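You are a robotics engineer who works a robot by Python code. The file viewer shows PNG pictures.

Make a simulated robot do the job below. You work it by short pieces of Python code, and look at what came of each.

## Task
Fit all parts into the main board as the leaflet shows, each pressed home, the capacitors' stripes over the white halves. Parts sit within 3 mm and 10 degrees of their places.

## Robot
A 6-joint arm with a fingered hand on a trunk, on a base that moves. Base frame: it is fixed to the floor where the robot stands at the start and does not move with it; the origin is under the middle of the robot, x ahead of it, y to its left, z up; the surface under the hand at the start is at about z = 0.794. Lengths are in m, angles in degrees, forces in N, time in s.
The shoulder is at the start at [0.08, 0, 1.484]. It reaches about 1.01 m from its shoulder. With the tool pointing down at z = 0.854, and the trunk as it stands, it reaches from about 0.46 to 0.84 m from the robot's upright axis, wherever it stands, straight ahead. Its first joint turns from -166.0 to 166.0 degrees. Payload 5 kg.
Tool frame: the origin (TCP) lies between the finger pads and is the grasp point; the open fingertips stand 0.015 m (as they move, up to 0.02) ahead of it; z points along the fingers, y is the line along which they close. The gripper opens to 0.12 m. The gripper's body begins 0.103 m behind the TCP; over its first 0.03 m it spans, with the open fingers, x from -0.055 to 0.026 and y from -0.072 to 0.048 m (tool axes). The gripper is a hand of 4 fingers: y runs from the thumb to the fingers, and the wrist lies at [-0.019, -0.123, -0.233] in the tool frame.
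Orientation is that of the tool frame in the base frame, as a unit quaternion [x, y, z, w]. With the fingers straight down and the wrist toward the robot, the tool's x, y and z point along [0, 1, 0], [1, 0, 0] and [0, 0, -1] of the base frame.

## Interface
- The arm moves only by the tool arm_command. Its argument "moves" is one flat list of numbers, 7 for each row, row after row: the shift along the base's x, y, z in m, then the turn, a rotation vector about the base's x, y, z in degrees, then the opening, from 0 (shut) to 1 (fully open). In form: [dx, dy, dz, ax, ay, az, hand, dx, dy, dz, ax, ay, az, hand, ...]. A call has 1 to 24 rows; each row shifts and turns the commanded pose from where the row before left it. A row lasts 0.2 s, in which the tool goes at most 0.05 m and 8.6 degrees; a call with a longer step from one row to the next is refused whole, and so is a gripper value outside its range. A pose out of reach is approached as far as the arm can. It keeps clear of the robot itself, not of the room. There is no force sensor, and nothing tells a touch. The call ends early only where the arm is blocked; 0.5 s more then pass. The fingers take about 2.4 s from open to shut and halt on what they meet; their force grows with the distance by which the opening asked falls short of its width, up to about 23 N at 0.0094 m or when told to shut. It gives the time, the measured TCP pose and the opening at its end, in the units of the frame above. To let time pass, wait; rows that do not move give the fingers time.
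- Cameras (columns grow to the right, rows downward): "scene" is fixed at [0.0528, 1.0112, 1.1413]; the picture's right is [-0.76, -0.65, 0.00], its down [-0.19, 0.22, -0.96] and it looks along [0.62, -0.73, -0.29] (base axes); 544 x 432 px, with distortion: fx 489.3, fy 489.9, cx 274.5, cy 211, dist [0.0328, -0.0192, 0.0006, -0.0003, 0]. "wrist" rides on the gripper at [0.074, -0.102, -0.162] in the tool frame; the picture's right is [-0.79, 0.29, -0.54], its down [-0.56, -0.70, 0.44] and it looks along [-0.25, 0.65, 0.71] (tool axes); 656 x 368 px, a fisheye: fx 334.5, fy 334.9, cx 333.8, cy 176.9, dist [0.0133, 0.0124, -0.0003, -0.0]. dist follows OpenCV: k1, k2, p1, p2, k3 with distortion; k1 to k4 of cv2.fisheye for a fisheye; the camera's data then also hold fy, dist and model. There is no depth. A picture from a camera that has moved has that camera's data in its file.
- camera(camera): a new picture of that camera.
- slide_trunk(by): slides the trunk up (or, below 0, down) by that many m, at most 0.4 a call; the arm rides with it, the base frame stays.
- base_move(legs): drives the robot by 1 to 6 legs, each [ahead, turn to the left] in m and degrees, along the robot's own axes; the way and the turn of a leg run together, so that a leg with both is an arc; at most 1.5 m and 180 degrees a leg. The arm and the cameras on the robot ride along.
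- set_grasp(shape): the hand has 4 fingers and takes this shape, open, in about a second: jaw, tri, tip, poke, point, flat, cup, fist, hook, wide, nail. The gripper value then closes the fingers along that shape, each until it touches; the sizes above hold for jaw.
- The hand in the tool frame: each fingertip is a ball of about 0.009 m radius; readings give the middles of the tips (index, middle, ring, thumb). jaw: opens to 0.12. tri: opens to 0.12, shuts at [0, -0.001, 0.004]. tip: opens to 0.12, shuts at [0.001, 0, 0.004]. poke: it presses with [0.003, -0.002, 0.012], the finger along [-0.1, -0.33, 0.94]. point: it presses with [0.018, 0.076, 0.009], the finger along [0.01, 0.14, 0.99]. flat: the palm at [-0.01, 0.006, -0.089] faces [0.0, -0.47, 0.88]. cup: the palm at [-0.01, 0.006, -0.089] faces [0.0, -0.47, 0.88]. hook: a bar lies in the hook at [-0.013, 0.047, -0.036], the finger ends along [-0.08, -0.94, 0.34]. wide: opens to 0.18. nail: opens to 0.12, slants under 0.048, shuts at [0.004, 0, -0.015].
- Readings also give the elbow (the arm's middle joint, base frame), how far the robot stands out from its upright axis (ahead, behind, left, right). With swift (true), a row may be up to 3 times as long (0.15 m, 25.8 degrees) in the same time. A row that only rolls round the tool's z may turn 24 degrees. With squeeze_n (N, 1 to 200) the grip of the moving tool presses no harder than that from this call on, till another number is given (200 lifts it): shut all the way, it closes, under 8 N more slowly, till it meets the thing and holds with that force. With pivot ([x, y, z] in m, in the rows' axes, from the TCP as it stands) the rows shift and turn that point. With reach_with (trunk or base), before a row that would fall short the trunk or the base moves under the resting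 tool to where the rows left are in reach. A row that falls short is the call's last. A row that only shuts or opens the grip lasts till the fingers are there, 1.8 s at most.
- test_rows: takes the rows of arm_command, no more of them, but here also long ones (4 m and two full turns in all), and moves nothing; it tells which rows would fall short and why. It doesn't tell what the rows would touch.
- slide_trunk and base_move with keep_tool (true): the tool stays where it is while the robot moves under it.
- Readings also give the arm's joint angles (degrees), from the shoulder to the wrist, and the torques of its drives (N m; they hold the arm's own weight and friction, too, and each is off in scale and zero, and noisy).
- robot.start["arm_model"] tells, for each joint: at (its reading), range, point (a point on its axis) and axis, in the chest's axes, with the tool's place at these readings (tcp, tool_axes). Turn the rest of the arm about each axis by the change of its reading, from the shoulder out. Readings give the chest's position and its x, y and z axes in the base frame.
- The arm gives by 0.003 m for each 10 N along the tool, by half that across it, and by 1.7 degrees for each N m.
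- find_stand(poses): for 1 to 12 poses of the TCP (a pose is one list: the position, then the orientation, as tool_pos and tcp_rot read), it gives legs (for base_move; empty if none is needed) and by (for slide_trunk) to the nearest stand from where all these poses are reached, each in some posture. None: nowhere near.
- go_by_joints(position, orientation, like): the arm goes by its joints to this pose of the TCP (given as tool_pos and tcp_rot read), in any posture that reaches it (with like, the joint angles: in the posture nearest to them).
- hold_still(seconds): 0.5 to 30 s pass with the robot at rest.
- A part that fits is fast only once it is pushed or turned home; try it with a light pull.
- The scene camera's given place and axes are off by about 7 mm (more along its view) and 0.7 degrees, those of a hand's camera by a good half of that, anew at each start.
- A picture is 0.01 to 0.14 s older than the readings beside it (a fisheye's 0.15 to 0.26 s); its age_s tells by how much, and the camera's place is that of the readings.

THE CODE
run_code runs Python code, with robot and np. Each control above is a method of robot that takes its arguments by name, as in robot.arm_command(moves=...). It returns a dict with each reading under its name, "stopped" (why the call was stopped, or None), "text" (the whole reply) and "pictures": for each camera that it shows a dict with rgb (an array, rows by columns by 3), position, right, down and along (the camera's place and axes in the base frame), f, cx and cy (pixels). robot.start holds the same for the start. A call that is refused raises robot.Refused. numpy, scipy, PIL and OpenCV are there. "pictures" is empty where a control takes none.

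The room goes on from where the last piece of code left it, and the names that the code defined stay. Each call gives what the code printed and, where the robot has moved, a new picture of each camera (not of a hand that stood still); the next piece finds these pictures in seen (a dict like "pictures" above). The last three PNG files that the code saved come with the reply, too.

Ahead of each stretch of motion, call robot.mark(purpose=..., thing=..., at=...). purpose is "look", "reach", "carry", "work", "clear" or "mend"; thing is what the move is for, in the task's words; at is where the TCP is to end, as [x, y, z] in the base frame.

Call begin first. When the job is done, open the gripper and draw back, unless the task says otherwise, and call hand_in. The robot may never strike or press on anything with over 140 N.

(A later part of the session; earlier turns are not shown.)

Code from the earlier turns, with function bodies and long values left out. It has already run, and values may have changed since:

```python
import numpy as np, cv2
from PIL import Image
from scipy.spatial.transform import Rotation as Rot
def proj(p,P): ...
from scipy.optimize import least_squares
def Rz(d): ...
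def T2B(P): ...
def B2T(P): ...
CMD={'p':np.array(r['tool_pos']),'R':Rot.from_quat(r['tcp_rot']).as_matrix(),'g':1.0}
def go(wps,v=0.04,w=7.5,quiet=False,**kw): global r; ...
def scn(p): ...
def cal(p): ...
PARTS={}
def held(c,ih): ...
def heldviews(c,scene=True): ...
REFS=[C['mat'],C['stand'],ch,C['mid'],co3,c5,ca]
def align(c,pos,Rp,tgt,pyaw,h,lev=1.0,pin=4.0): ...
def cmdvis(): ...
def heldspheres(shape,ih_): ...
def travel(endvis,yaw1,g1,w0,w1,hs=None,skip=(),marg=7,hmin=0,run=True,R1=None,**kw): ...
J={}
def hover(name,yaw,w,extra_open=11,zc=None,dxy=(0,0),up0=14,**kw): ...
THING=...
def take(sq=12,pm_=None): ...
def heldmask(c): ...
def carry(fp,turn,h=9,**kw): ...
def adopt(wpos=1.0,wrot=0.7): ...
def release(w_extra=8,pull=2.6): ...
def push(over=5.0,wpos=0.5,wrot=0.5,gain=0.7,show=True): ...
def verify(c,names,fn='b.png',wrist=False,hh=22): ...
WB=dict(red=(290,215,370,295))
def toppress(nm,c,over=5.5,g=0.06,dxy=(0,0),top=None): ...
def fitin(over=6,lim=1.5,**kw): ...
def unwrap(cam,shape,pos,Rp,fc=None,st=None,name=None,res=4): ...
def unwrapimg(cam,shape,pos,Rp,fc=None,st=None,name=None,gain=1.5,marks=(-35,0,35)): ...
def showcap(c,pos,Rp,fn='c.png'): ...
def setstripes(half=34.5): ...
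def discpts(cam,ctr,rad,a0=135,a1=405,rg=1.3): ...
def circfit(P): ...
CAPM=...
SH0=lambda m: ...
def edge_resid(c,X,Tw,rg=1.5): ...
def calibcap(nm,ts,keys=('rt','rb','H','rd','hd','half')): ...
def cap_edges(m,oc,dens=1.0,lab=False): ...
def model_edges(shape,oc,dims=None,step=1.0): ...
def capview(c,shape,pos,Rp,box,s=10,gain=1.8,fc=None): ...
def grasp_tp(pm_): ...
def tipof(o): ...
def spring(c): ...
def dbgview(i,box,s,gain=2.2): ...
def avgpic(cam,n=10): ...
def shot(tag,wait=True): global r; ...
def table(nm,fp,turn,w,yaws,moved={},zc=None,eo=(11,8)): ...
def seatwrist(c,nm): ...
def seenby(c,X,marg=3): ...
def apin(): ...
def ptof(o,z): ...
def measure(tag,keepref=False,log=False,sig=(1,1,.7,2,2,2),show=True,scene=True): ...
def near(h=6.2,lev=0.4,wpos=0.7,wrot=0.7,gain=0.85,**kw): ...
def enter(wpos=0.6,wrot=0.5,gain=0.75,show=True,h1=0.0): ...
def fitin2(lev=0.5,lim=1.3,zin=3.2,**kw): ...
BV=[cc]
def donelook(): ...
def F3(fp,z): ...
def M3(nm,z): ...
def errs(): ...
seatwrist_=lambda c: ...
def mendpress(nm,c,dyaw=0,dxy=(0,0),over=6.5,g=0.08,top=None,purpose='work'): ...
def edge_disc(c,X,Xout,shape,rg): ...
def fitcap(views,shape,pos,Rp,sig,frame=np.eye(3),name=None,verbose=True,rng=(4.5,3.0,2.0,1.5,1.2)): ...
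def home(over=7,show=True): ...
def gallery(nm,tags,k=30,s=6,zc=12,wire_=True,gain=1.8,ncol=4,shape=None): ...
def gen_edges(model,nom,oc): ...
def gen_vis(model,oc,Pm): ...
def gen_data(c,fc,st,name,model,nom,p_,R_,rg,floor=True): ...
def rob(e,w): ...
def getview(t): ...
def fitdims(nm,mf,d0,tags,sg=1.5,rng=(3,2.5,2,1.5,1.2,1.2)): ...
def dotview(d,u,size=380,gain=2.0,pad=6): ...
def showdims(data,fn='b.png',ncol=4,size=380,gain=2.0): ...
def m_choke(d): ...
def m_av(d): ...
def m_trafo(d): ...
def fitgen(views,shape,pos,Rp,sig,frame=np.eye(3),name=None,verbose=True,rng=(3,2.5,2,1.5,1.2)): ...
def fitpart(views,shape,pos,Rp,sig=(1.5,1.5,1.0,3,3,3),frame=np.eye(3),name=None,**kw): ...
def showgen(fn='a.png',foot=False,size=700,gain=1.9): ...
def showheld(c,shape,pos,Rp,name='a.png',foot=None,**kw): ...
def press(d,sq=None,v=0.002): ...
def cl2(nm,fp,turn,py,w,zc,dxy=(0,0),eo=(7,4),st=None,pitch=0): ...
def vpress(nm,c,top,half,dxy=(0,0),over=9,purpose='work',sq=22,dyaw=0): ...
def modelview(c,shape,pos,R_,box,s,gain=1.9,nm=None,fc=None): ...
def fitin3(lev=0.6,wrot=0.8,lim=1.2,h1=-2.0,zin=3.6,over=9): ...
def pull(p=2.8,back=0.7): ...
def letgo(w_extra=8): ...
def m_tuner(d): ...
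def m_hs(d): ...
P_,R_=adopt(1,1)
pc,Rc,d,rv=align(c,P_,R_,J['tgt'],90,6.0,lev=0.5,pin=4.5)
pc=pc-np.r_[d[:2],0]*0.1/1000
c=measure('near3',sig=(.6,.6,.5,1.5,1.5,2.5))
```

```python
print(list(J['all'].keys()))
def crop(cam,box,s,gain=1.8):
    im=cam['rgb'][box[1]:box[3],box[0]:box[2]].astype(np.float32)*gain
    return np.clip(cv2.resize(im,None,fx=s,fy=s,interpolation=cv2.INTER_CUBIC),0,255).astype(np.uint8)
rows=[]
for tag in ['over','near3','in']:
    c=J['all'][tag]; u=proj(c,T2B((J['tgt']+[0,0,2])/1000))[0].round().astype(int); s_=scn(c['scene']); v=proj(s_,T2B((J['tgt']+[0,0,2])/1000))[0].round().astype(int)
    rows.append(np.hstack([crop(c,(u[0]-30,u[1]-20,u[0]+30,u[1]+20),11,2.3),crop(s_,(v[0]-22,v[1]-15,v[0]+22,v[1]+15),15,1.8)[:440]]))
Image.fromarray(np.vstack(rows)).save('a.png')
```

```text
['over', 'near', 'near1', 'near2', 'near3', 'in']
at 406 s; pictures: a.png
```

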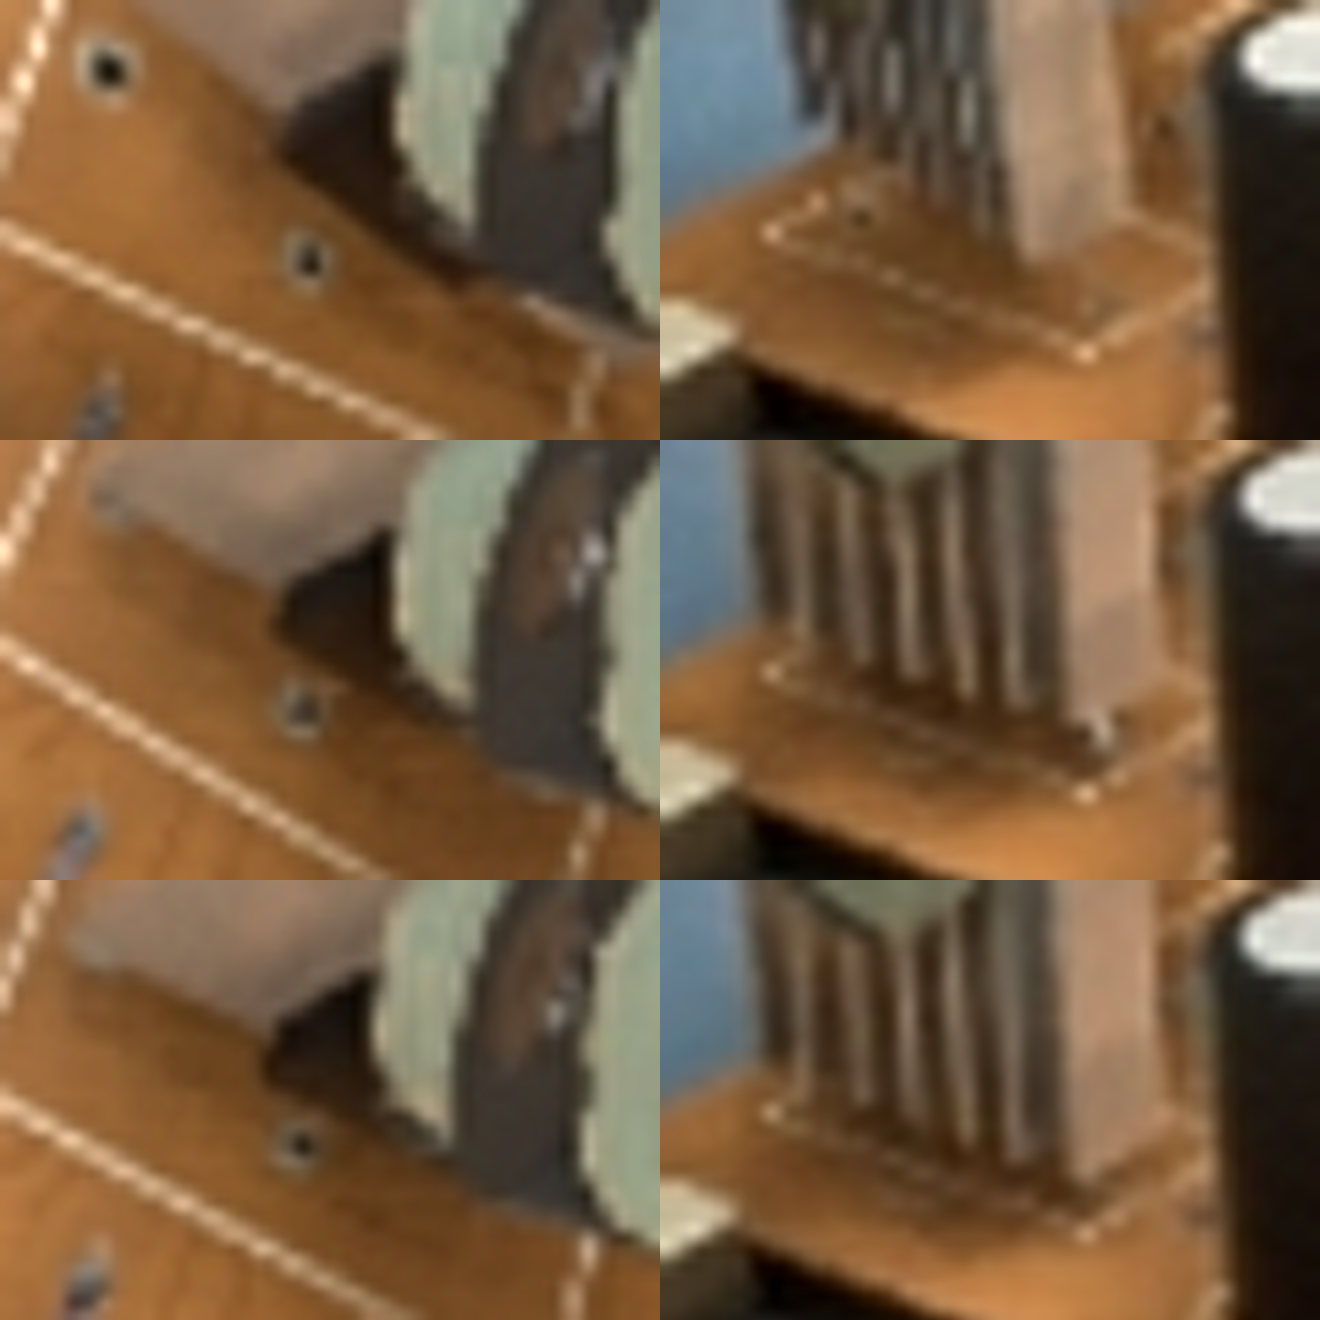

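```python
def stretch(im,lo=1,hi=99):
    im=im.astype(np.float32); a,b=np.percentile(im,lo),np.percentile(im,hi); return np.clip((im-a)/(b-a)*255,0,255).astype(np.uint8)
rows=[]
for tag in ['over','near','near1','near2','near3','in']:
    c=J['all'][tag]; hp=J['tgt']+[0,-2.55,0]; u0=proj(c,T2B(hp/1000))[0]; u=u0.round().astype(int); k=9; s=22
    im=c['rgb'][u[1]-k:u[1]+k,u[0]-k:u[0]+k].astype(np.float32)
    a=stretch(cv2.resize(im,None,fx=s,fy=s,interpolation=cv2.INTER_CUBIC))
    b=stretch(cv2.resize(im[...,2],None,fx=s,fy=s,interpolation=cv2.INTER_CUBIC)); b=np.dstack([b]*3)
    for z in (0,2,4,6,8):
        q=(proj(c,T2B((hp+[0,0,z])/1000))[0]-(u-k)+.5)*s; cv2.circle(b,tuple(int(x) for x in q),2,(255,0,0),-1)
    cv2.putText(a,tag,(3,14),0,0.5,(0,255,255)); rows.append(np.vstack([a,b]))
Image.fromarray(np.vstack([np.hstack(rows[:3]),np.hstack(rows[3:])])).save('a.png')
c=J['all']['in']; print(B2T(c['position'])*1000-J['tgt'], B2T(scn(c['scene'])['position'])*1000-J['tgt'])
```

```text
[ -80.56883574 -101.58611714  197.22838457] [-519.11887747  421.91379509  340.70944852]
at 406 s; pictures: a.png
```

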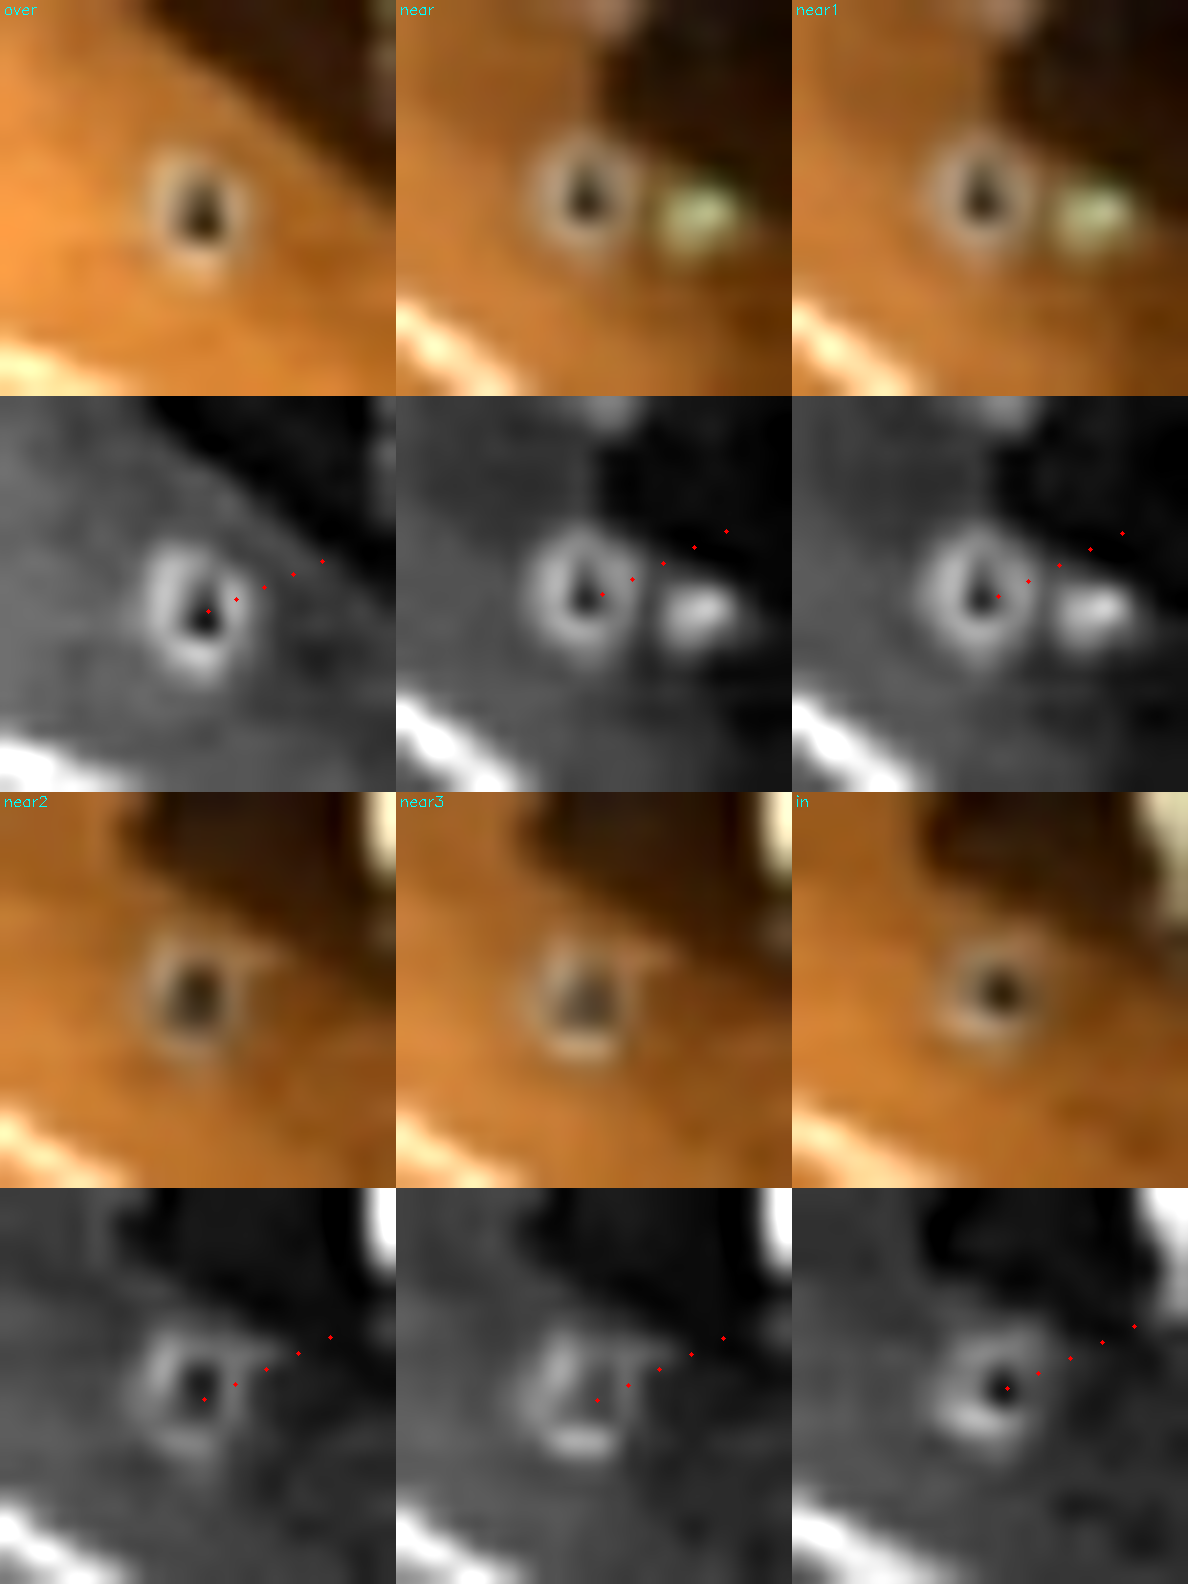

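```python
robot.mark(purpose='mend',thing=THING['hs'],at=[float(x) for x in T2B((J['c']['tp']+[1.5,-1,1.6])/1000)])
p0_=B2T(CMD['p']); R1=Rot.from_rotvec(np.radians(T2B([0,0,-0.9]))).as_matrix()@CMD['R']
go([(p0_+np.array([0,0,5.0])/1000,CMD['R'],0,0.003),(p0_+np.array([0.7,-0.5,6.2])/1000,R1,0,0.002)],w=3,quiet=True)
c=measure('near4',sig=(.8,.8,1.0,2,2,2.5)); print('spring',spring(c))
def pinview(tags,hp_list,k=9,s=22,fn='b.png'):
    cols=[]
    for tag in tags:
        c=J['all'][tag]; col=[]
        for cam,hp in hp_list:
            cc=c if cam=='w' else scn(c['scene']); hp=J['tgt']+hp; u=proj(cc,T2B(hp/1000))[0].round().astype(int)
            im=cc['rgb'][u[1]-k:u[1]+k,u[0]-k:u[0]+k].astype(np.float32)
            b=stretch(cv2.resize(im[...,2],None,fx=s,fy=s,interpolation=cv2.INTER_CUBIC)); b=np.dstack([b]*3)
            for z in (0,2,4,6,8):
                q=(proj(cc,T2B((hp+[0,0,z])/1000))[0]-(u-k)+.5)*s; cv2.circle(b,tuple(int(x) for x in q),2,(255,0,0),-1)
            cv2.putText(b,tag,(3,14),0,0.5,(0,255,255)); col.append(b)
        cols.append(np.vstack(col))
    Image.fromarray(np.hstack(cols)).save(fn)
HP=[('w',np.array([0,-2.55,0])),('w',np.array([-17,3.2,0])),('s',np.array([-17,3.2,0]))]
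pinview(['over','near3','in','near4'],HP)
```

```text
hs1_near4 ncc 0.97 n 22907 last 0.03 tool [733.04 576.29 846.29] vis-cmd [ 4.55  3.41 -0.92] deg [0.16 0.13 0.48]
fit [ 0.24 -0.04 -0.1  -0.58  0.61 -0.17] +- [0.06 0.09 0.13 0.23 0.22 0.31] n [175, 458] cost/w 0.34
pred [ 0.3  -0.75  6.43] fit [-0.21 -0.52  6.54] rot [ 1.6  0.5 -0.7] top [ 0.16 -1.68] tips [0.0035, 0.0106, 0.005] [0.0005, -0.0134, 0.0024] tau [1.44, 23.93, -2.97, 11.12, 1.48, 0.34, 0.08]
spring -0.2616488228995877
at 408 s; pictures: scene, wrist, a.png, b.png
```

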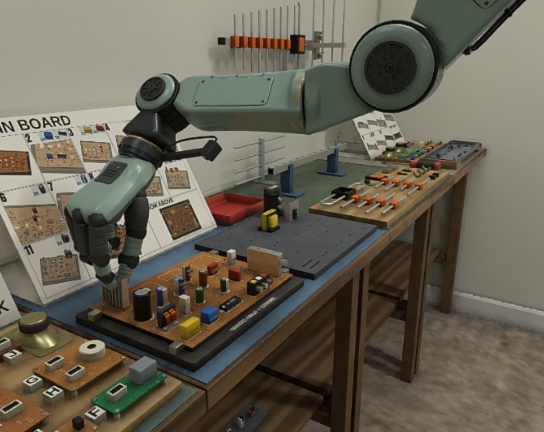

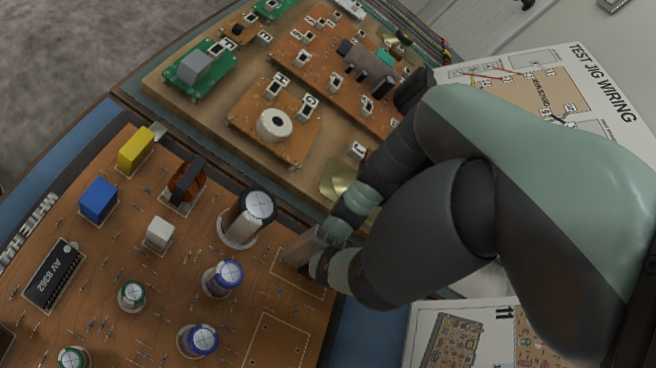

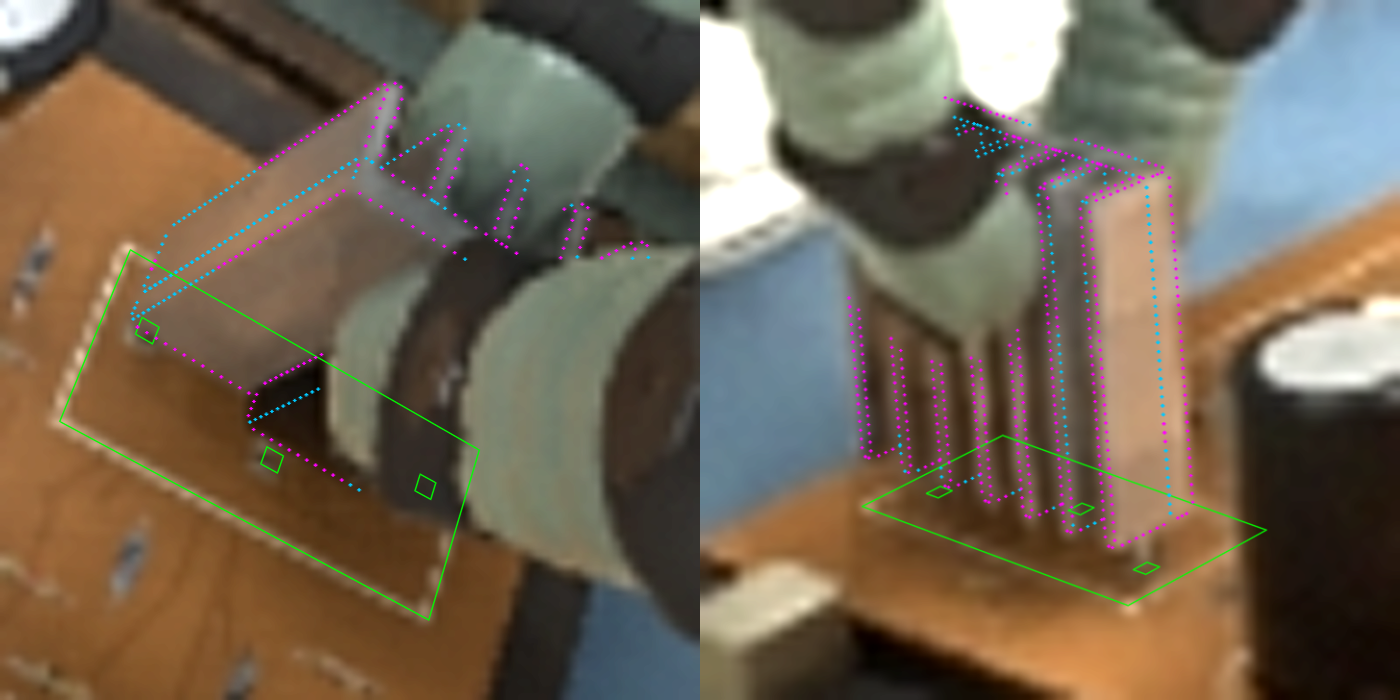

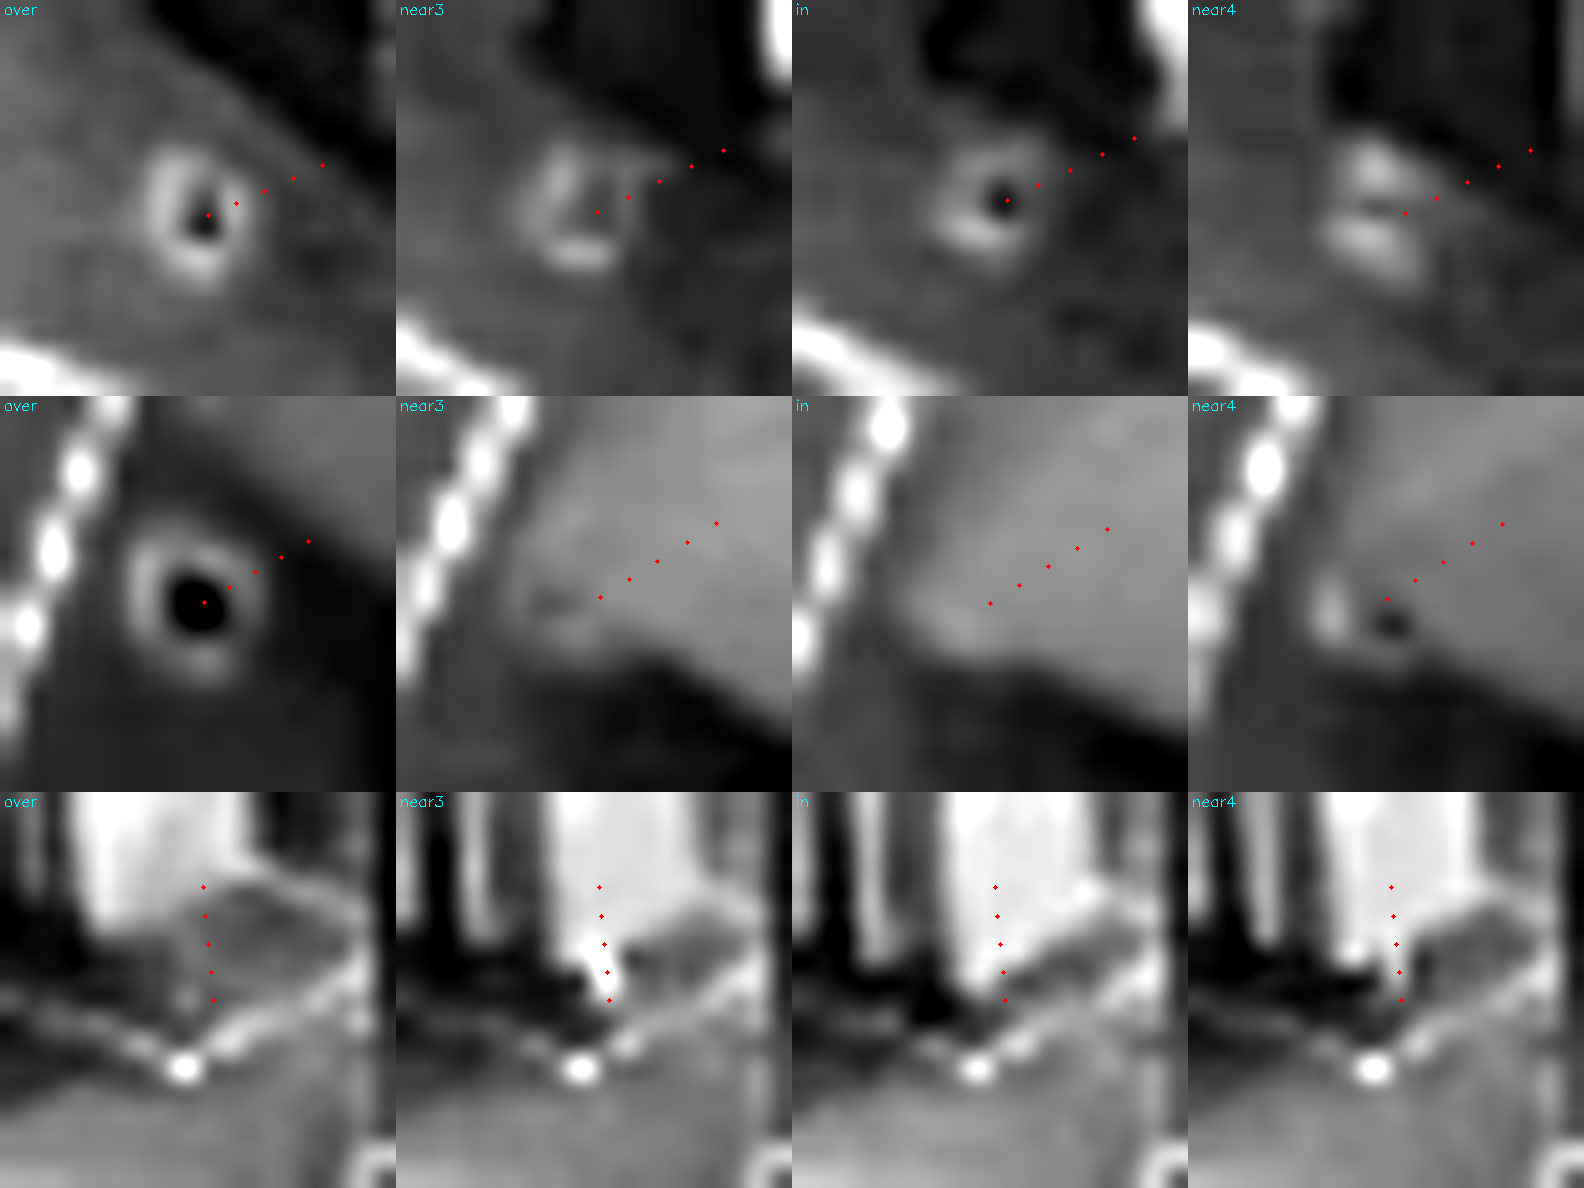

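```python
adopt(1,1); J['free']=c['tp'][2]-B2T(c['cmd'][0])[2]*1000
robot.mark(purpose='work',thing=THING['hs'],at=[float(x) for x in T2B((c['tp']+[0,0,-6])/1000)])
press([0.25,0.0,-6.5],sq=22); c=measure('in2',sig=(.8,.8,1.5,2,2,2)); print('spring',spring(c)); J['cmd0']=B2T(CMD['p'])*1000
pinview(['near4','in','in2'],HP)
```

```text
hs1_in2 ncc 0.97 n 23316 last 0.02 tool [733.21 576.8  843.86] vis-cmd [4.46 3.93 3.16] deg [0.19 0.06 0.51]
fit [ 0.02  0.08 -0.47  0.89  0.13  0.15] +- [0.07 0.09 0.12 0.23 0.21 0.33] n [171, 462] cost/w 0.36
pred [0.   0.01 4.11] fit [-0.09 -0.35  4.58] rot [ 0.8  0.6 -0.9] top [ 0.34 -0.89] tips [0.0022, 0.0123, 0.0049] [0.0005, -0.0134, 0.0024] tau [1.27, 20.93, -2.85, 9.45, 0.72, 0.64, 0.0]
spring 4.0755415098453796
at 409 s; pictures: scene, wrist, a.png, b.png
```

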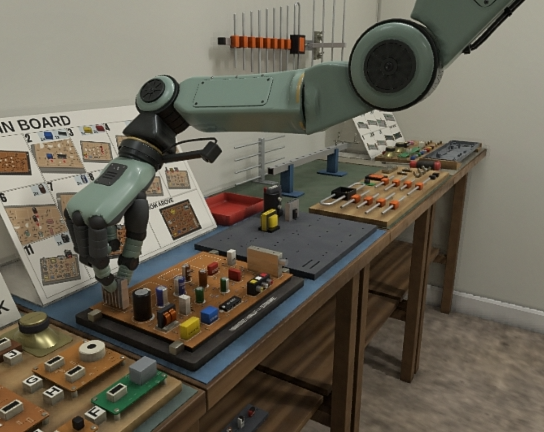

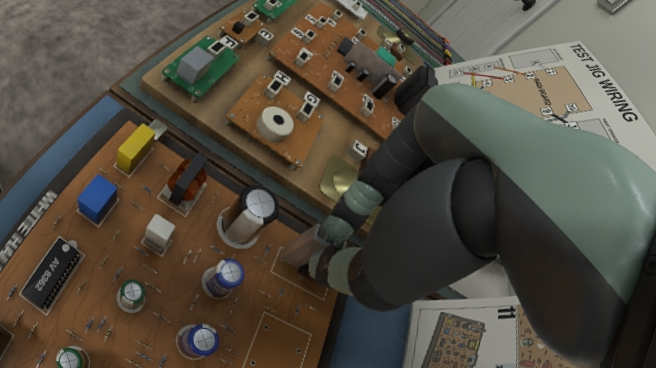

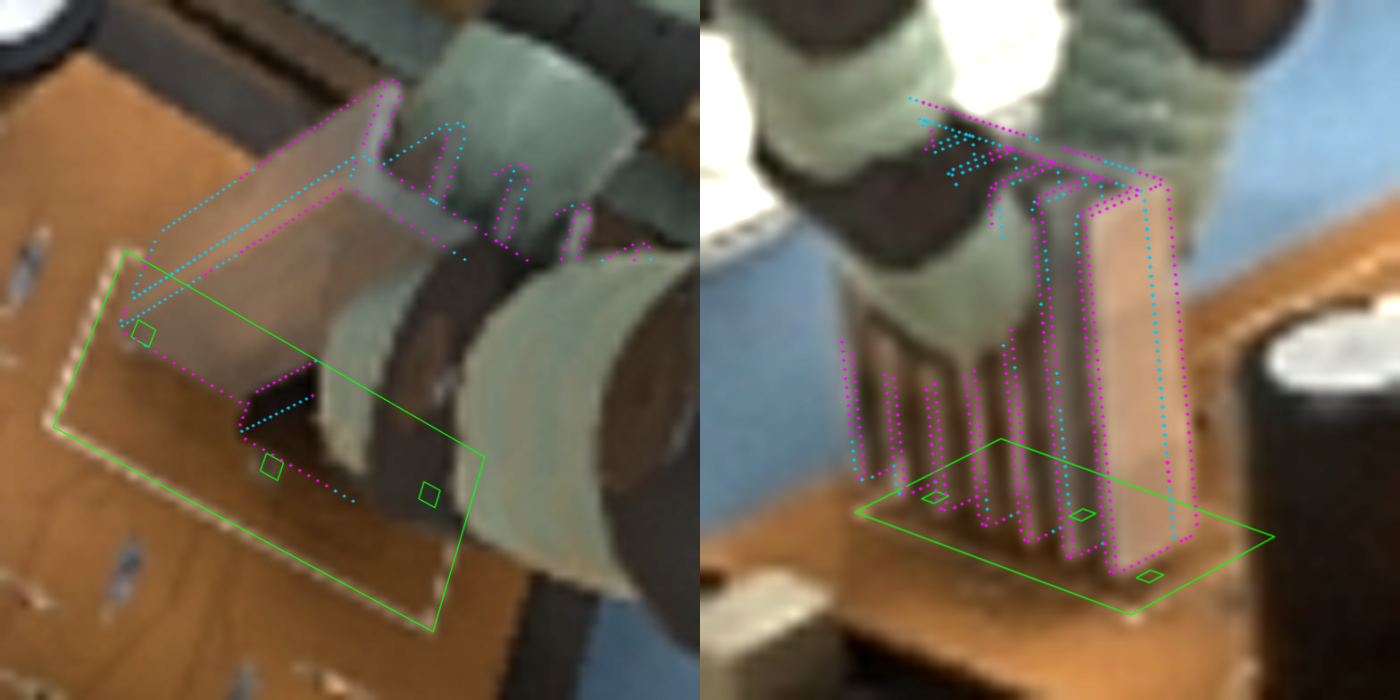

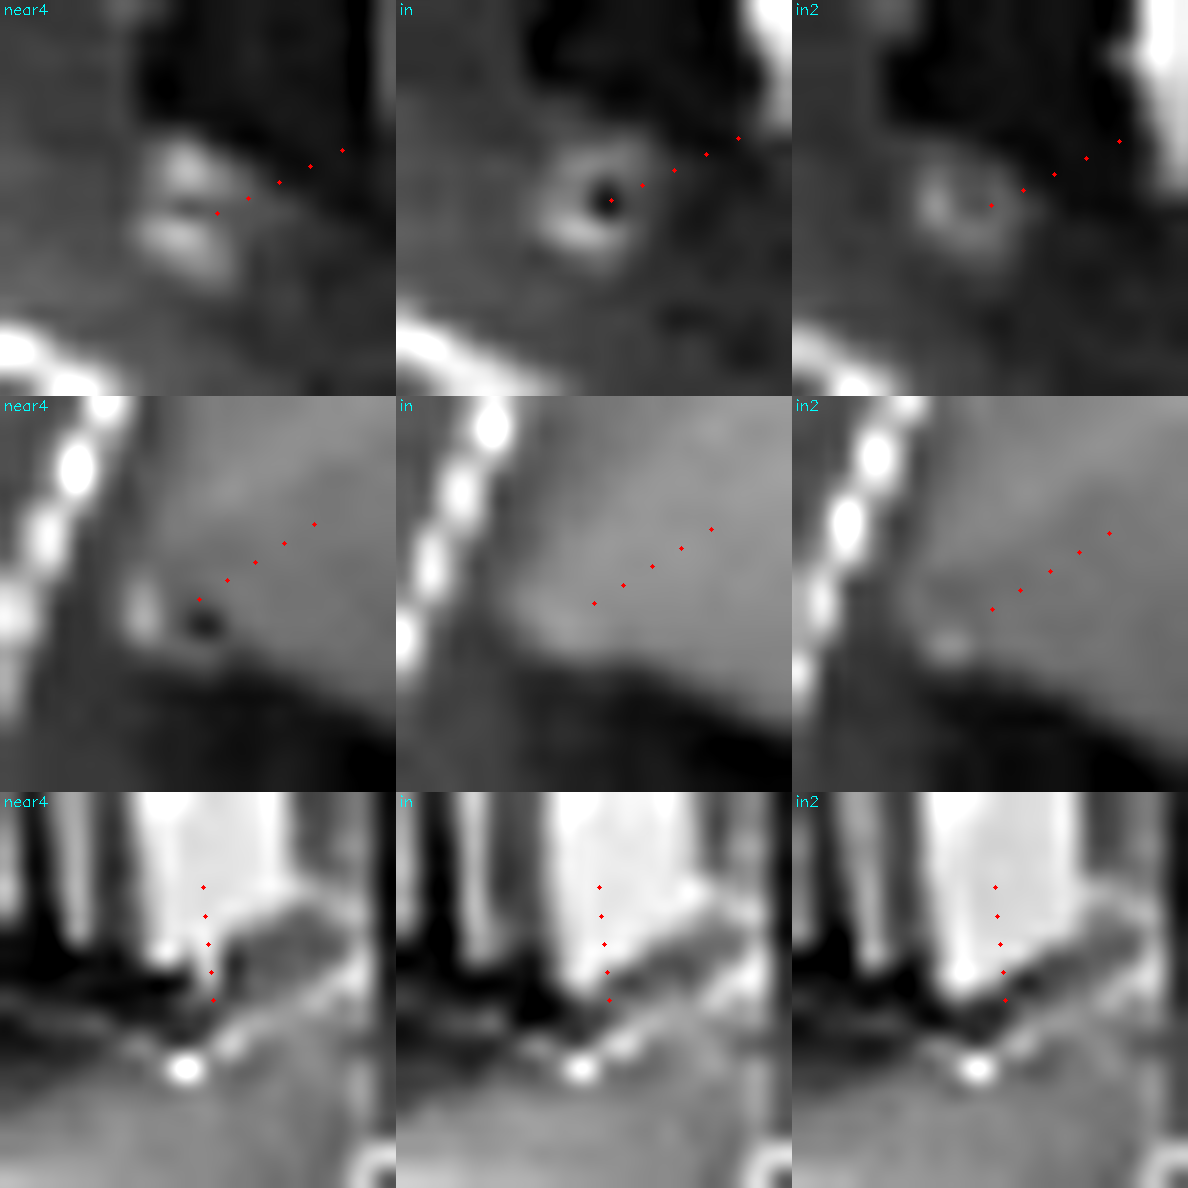

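```python
adopt(0.8,0.8)
press([0,0.2,-7.5],sq=22); c=measure('home',sig=(.6,.6,2.0,2,2,1.5)); print('spring',spring(c)); J['home']=c
```

```text
hs1_home ncc 0.97 n 23980 last 0.03 tool [732.82 577.13 839.11] vis-cmd [4.08 4.06 5.9 ] deg [ 0.2  -0.03  0.57]
fit [ 0.33 -0.04 -0.61  0.52  0.    0.31] +- [0.07 0.09 0.12 0.25 0.19 0.35] n [172, 456] cost/w 0.35
pred [-0.4   0.07 -0.27] fit [-0.75 -0.24  0.33] rot [ 0.4  0.5 -1.1] top [-0.39 -0.55] tips [0.0026, 0.0112, 0.0047] [0.0011, -0.0116, 0.003] tau [1.02, 18.33, -2.65, 7.86, 0.02, 0.88, -0.08]
spring 6.8202539687234776
at 411 s; pictures: scene, wrist, a.png
```

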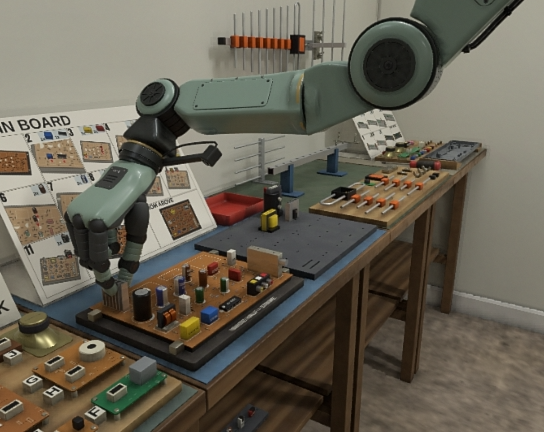

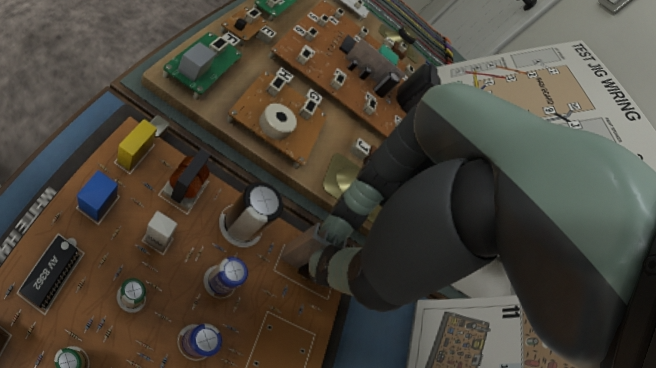

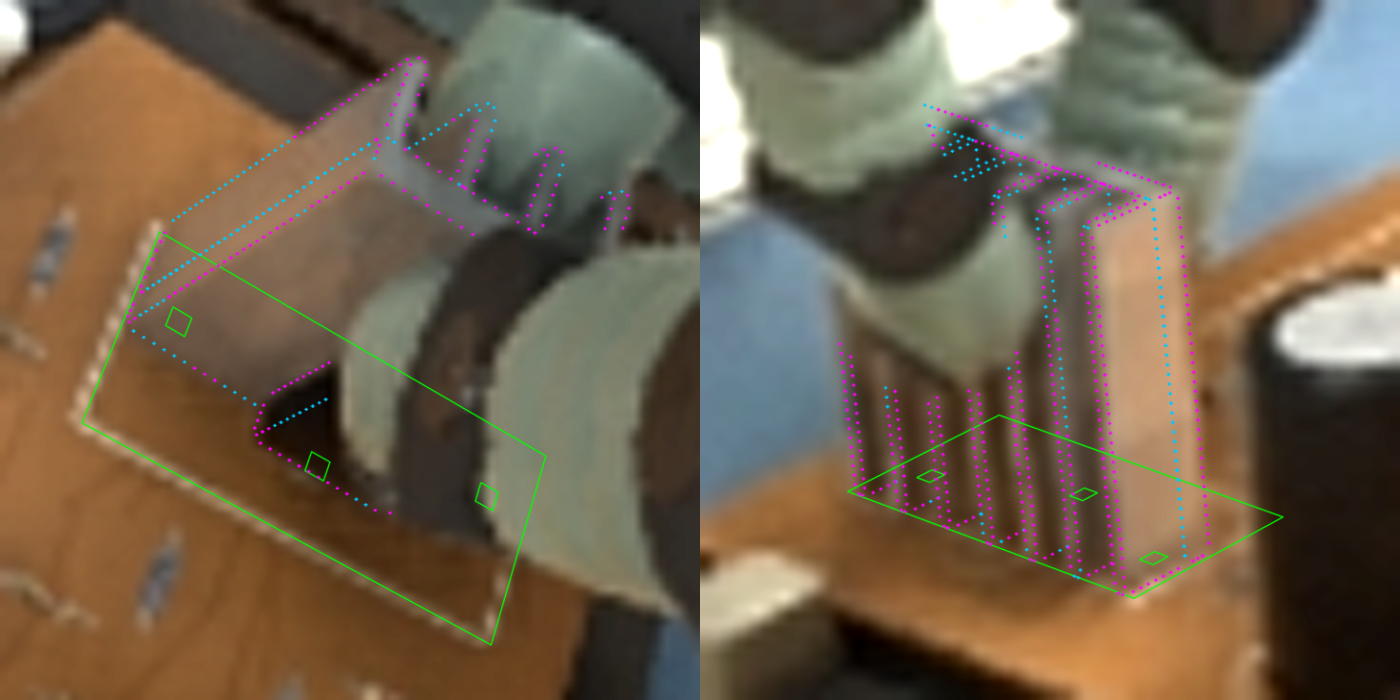

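```python
adopt(0.9,0.8); z0=c['tp'][2]
press([0.2,0,-2.2],sq=22); c=measure('home2',sig=(.6,.6,2.0,2,2,1.5),show=False); print('spring',spring(c),'tool sank',z0-c['tp'][2]); J['home']=c
if J['fit'][0][2]-J['tgt'][2]<0.9: c2=pull()
```

```text
hs1_home2 ncc 0.97 n 24111 last 0.02 tool [733.63 576.92 838.97] vis-cmd [4.69 3.84 7.96] deg [ 0.32 -0.04  0.55]
fit [ 0.88  0.17 -0.19 -0.11  0.03  0.22] +- [0.07 0.09 0.12 0.24 0.19 0.34] n [178, 471] cost/w 0.35
pred [ 0.1  -0.35  0.12] fit [-0.8  -0.12  0.31] rot [ 0.8  0.5 -1.3] top [-0.42 -0.68] tips [0.0026, 0.0112, 0.0047] [0.0011, -0.0116, 0.003] tau [2.23, 16.86, -2.83, 7.04, -0.57, 1.41, -0.27]
spring 8.879551031904498 tool sank 0.14070293681891144
hs1_pull ncc 0.97 n 23945 last 0.02 tool [733.4  575.74 840.22] vis-cmd [ 4.59  2.8  -2.47] deg [0.22 0.21 0.52]
fit [ 0.58  0.35  0.89 -1.54 -0.31  0.05] +- [0.07 0.1  0.14 0.27 0.2  0.34] n [186, 461] cost/w 0.38
pred [-0.29 -1.59  1.37] fit [-0.7  -0.47  0.51] rot [ 2.1  0.4 -1.1] top [-0.41 -1.98] tips [0.0026, 0.0112, 0.0047] [0.0011, -0.0116, 0.003] tau [2.07, 26.52, -2.82, 12.34, 1.76, 0.69, 0.1]
pull: tool rose 1.25 spring -1.6
at 413 s; pictures: scene, wrist, a.png
```

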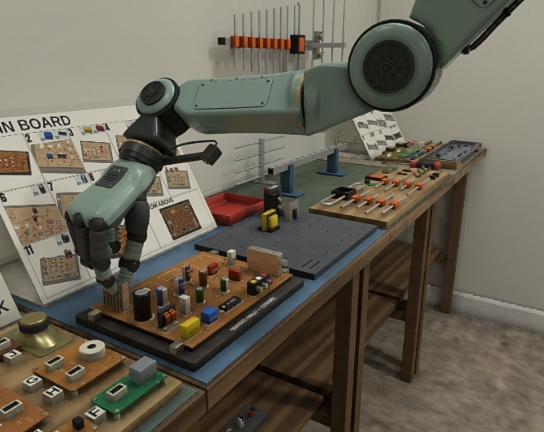

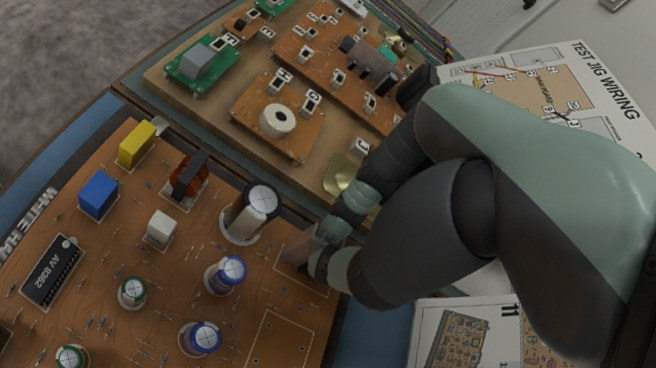

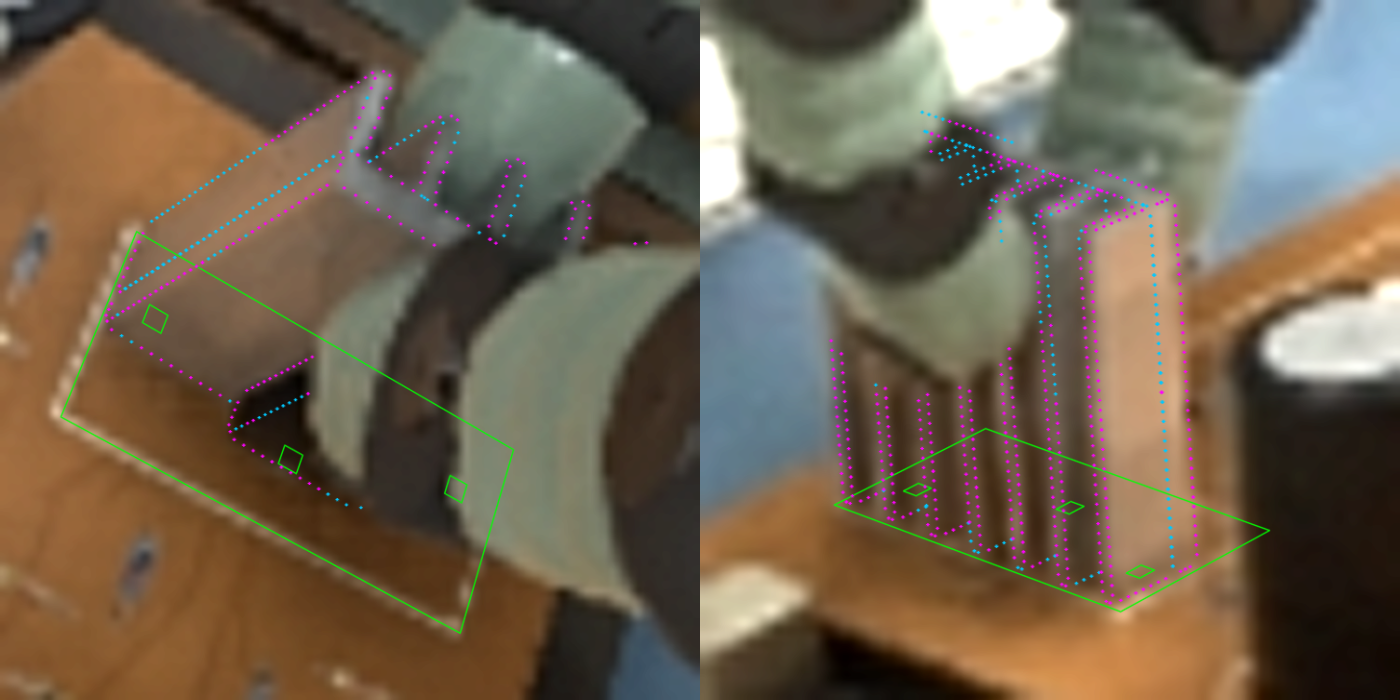

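```python
press([0.2,1.4,-4.5],sq=22); c=measure('up',sig=(.6,.6,1.5,2,2,1.5),show=False); print('spring',spring(c))
letgo(8); c=donelook()
o=fitpart(heldviews(c),'hs',J['tgt'],Rz(90),sig=(1,1,1.5,2,2,2),name='hs1',rng=(1.5,1.2,1)); print((o[0]-J['tgt']).round(2),np.degrees(Rot.from_matrix(o[1]@Rz(-90)).as_rotvec()).round(1)); showgen('a.png',foot=True)
print(CAPM['big'], PARTS['big'])
```

```text
hs1_up ncc 0.97 n 23976 last 0.01 tool [733.82 577.11 839.78] vis-cmd [4.81 2.78 1.6 ] deg [0.15 0.04 0.53]
fit [ 0.76  0.15  0.46  0.33  0.25 -0.31] +- [0.07 0.09 0.13 0.24 0.19 0.33] n [187, 477] cost/w 0.37
pred [ 0.24 -0.26  0.95] fit [-0.63 -0.23  0.49] rot [ 0.2  0.8 -0.8] top [-0.05 -0.35] tips [0.0026, 0.0112, 0.0047] [0.0011, -0.0116, 0.003] tau [1.36, 22.53, -2.86, 10.52, 1.13, 1.08, -0.02]
spring 2.5156750894055904
t 415.9 grip w 0.0199 tips [0.003, 0.019, 0.0056] [0.0002, -0.02, 0.0027] err [ 1.8  0.7 -0.2] None
hs1_done ncc 0.97 n 24788 last 0.02 tool [734.08 577.53 836.89] vis-cmd [ 5.08  3.19 -1.3 ] deg [0.13 0.13 0.57]
fit [-0.08 -0.1   0.26 -0.16  0.81  0.18] +- [0.06 0.07 0.09 0.23 0.17 0.26] n [273, 524] cost/w 0.30
[-0.46 -0.18  0.26] [-0.2  0.8  0.2]
{'R': 12.4, 'H': 36.7, 'rt': 1.5, 'rb': 1.0, 'z0': 0.0, 'rd': 8.9, 'hd': 36.9, 'half': 34, 'Rn': 12.5, 'Hn': 36, 'old': ('c', 0, 0, 0, 36.5, 25, 25, 1)} {'shape': 'big', 'p': array([680.6361574 , 578.02276676, 803.38784498]), 'yaw': 180.0, 'on': 'board'}
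at 416 s; pictures: scene, wrist, a.png
```

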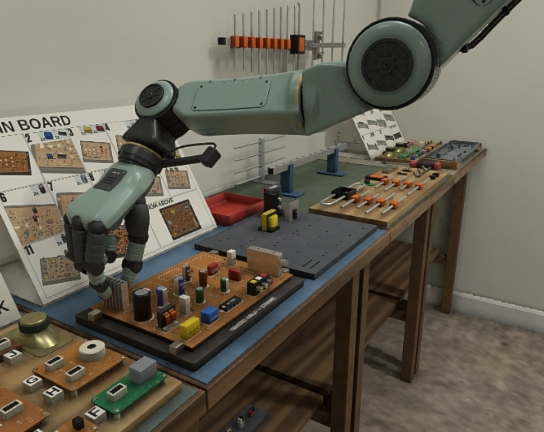

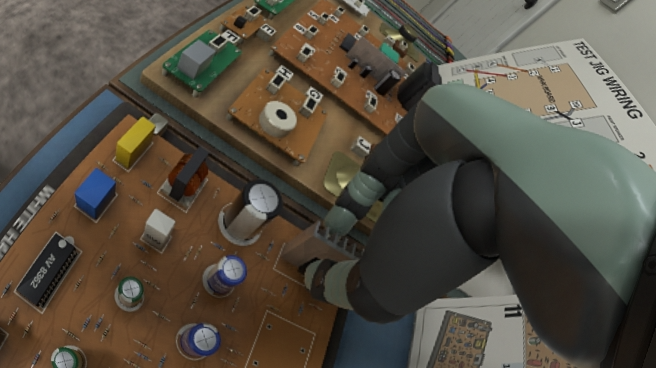

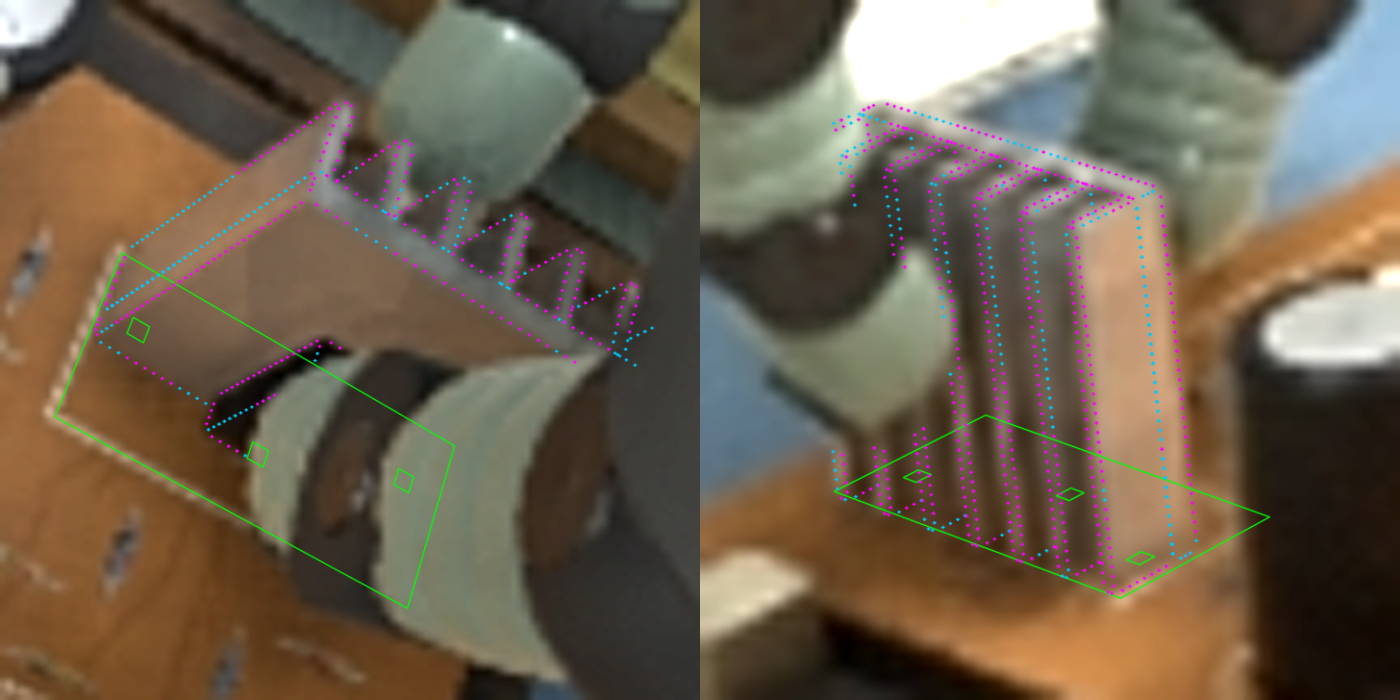

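```python
RF={x['tag']:x for x in REFS}; print(list(RF.keys())); print([c['tag'] for c in BV])
def tri_disc(views,ctr,rad,verbose=True):
    x=np.r_[ctr,rad]
    for it in range(3):
        D=[]
        for c in views:
            P_=discpts(c,x[:3],x[3],0,360,rg=2.5 if it==0 else 1.3)
            if len(P_)>20: D.append((c,B2T(c['position'])*1000,P_))
        def f(x):
            res=[]
            for c,o,P_ in D:
                Q=o+(P_-o)*((x[2]-o[2])/(P_[:,2]-o[2]))[:,None]; res.append(np.hypot(Q[:,0]-x[0],Q[:,1]-x[1])-x[3])
            return np.concatenate(res)
        s=least_squares(f,x,loss='soft_l1',f_scale=0.15); x=s.x
    if verbose:
        for c,o,P_ in D:
            Q=o+(P_-o)*((x[2]-o[2])/(P_[:,2]-o[2]))[:,None]; cf,e=circfit(Q); print('  ',c['tag'],(o-x[:3]).round(0),'d',(cf-x[[0,1,3]]).round(2),len(P_),round(e,2))
    return x
bv=[c for c in BV if c['tag'] in('big_done','hs1_done')]+[RF['hs1_over'],J['all']['near4']]
xb=tri_disc(bv,PARTS['big']['p']+[0,0,37.5],8.9); print('board',(xb-np.r_[PARTS['big']['p'],0]).round(2))
```

```text
['mat', 'stand', 'relay_hover', 'mid', 'relay_over3', 'relay_done', 'ic_hover', 'ic_over', 'yellow_hover', 'yellow_over', 'red1_hover', 'red1_over', 'red1_done', 'red2_hover', 'red2_over', 'white1_hover', 'white1_over', 'white2_hover', 'white2_over', 'green1_hover', 'green1_over', 'green2_hover', 'green2_over', 'brown1_hover', 'brown1_over', 'brown2_hover', 'brown2_over', 'blue1_hover', 'blue1_over', 'blue2_hover', 'blue2_over', 'choke_hover', 'choke_over', 'av_hover', 'av_over', 'tuner_hover', 'tuner_over', 'big_hover', 'big_over', 'hs1_hover', 'hs1_over']
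['green2_done', 'brown1_done', 'brown2_done', 'blue1_hover', 'blue1_done', 'blue2_done', 'choke_done', 'av_done', 'tuner_done', 'big_over', 'big_done', 'hs1_done']
   big_done [  -2. -128.  155.] d [ 0.03 -0.01  0.11] 53 0.18
   hs1_done [ -24. -107.  152.] d [-0.02  0.02 -0.01] 60 0.15
   hs1_over [-27. -94. 172.] d [ 0.01  0.02 -0.02] 60 0.14
   hs1_near4 [ -25. -109.  161.] d [-0.01 -0.08 -0.03] 60 0.15
board [-0.38  0.11 37.85  8.88]
at 416 s; pictures: none, as the robot has not moved
```

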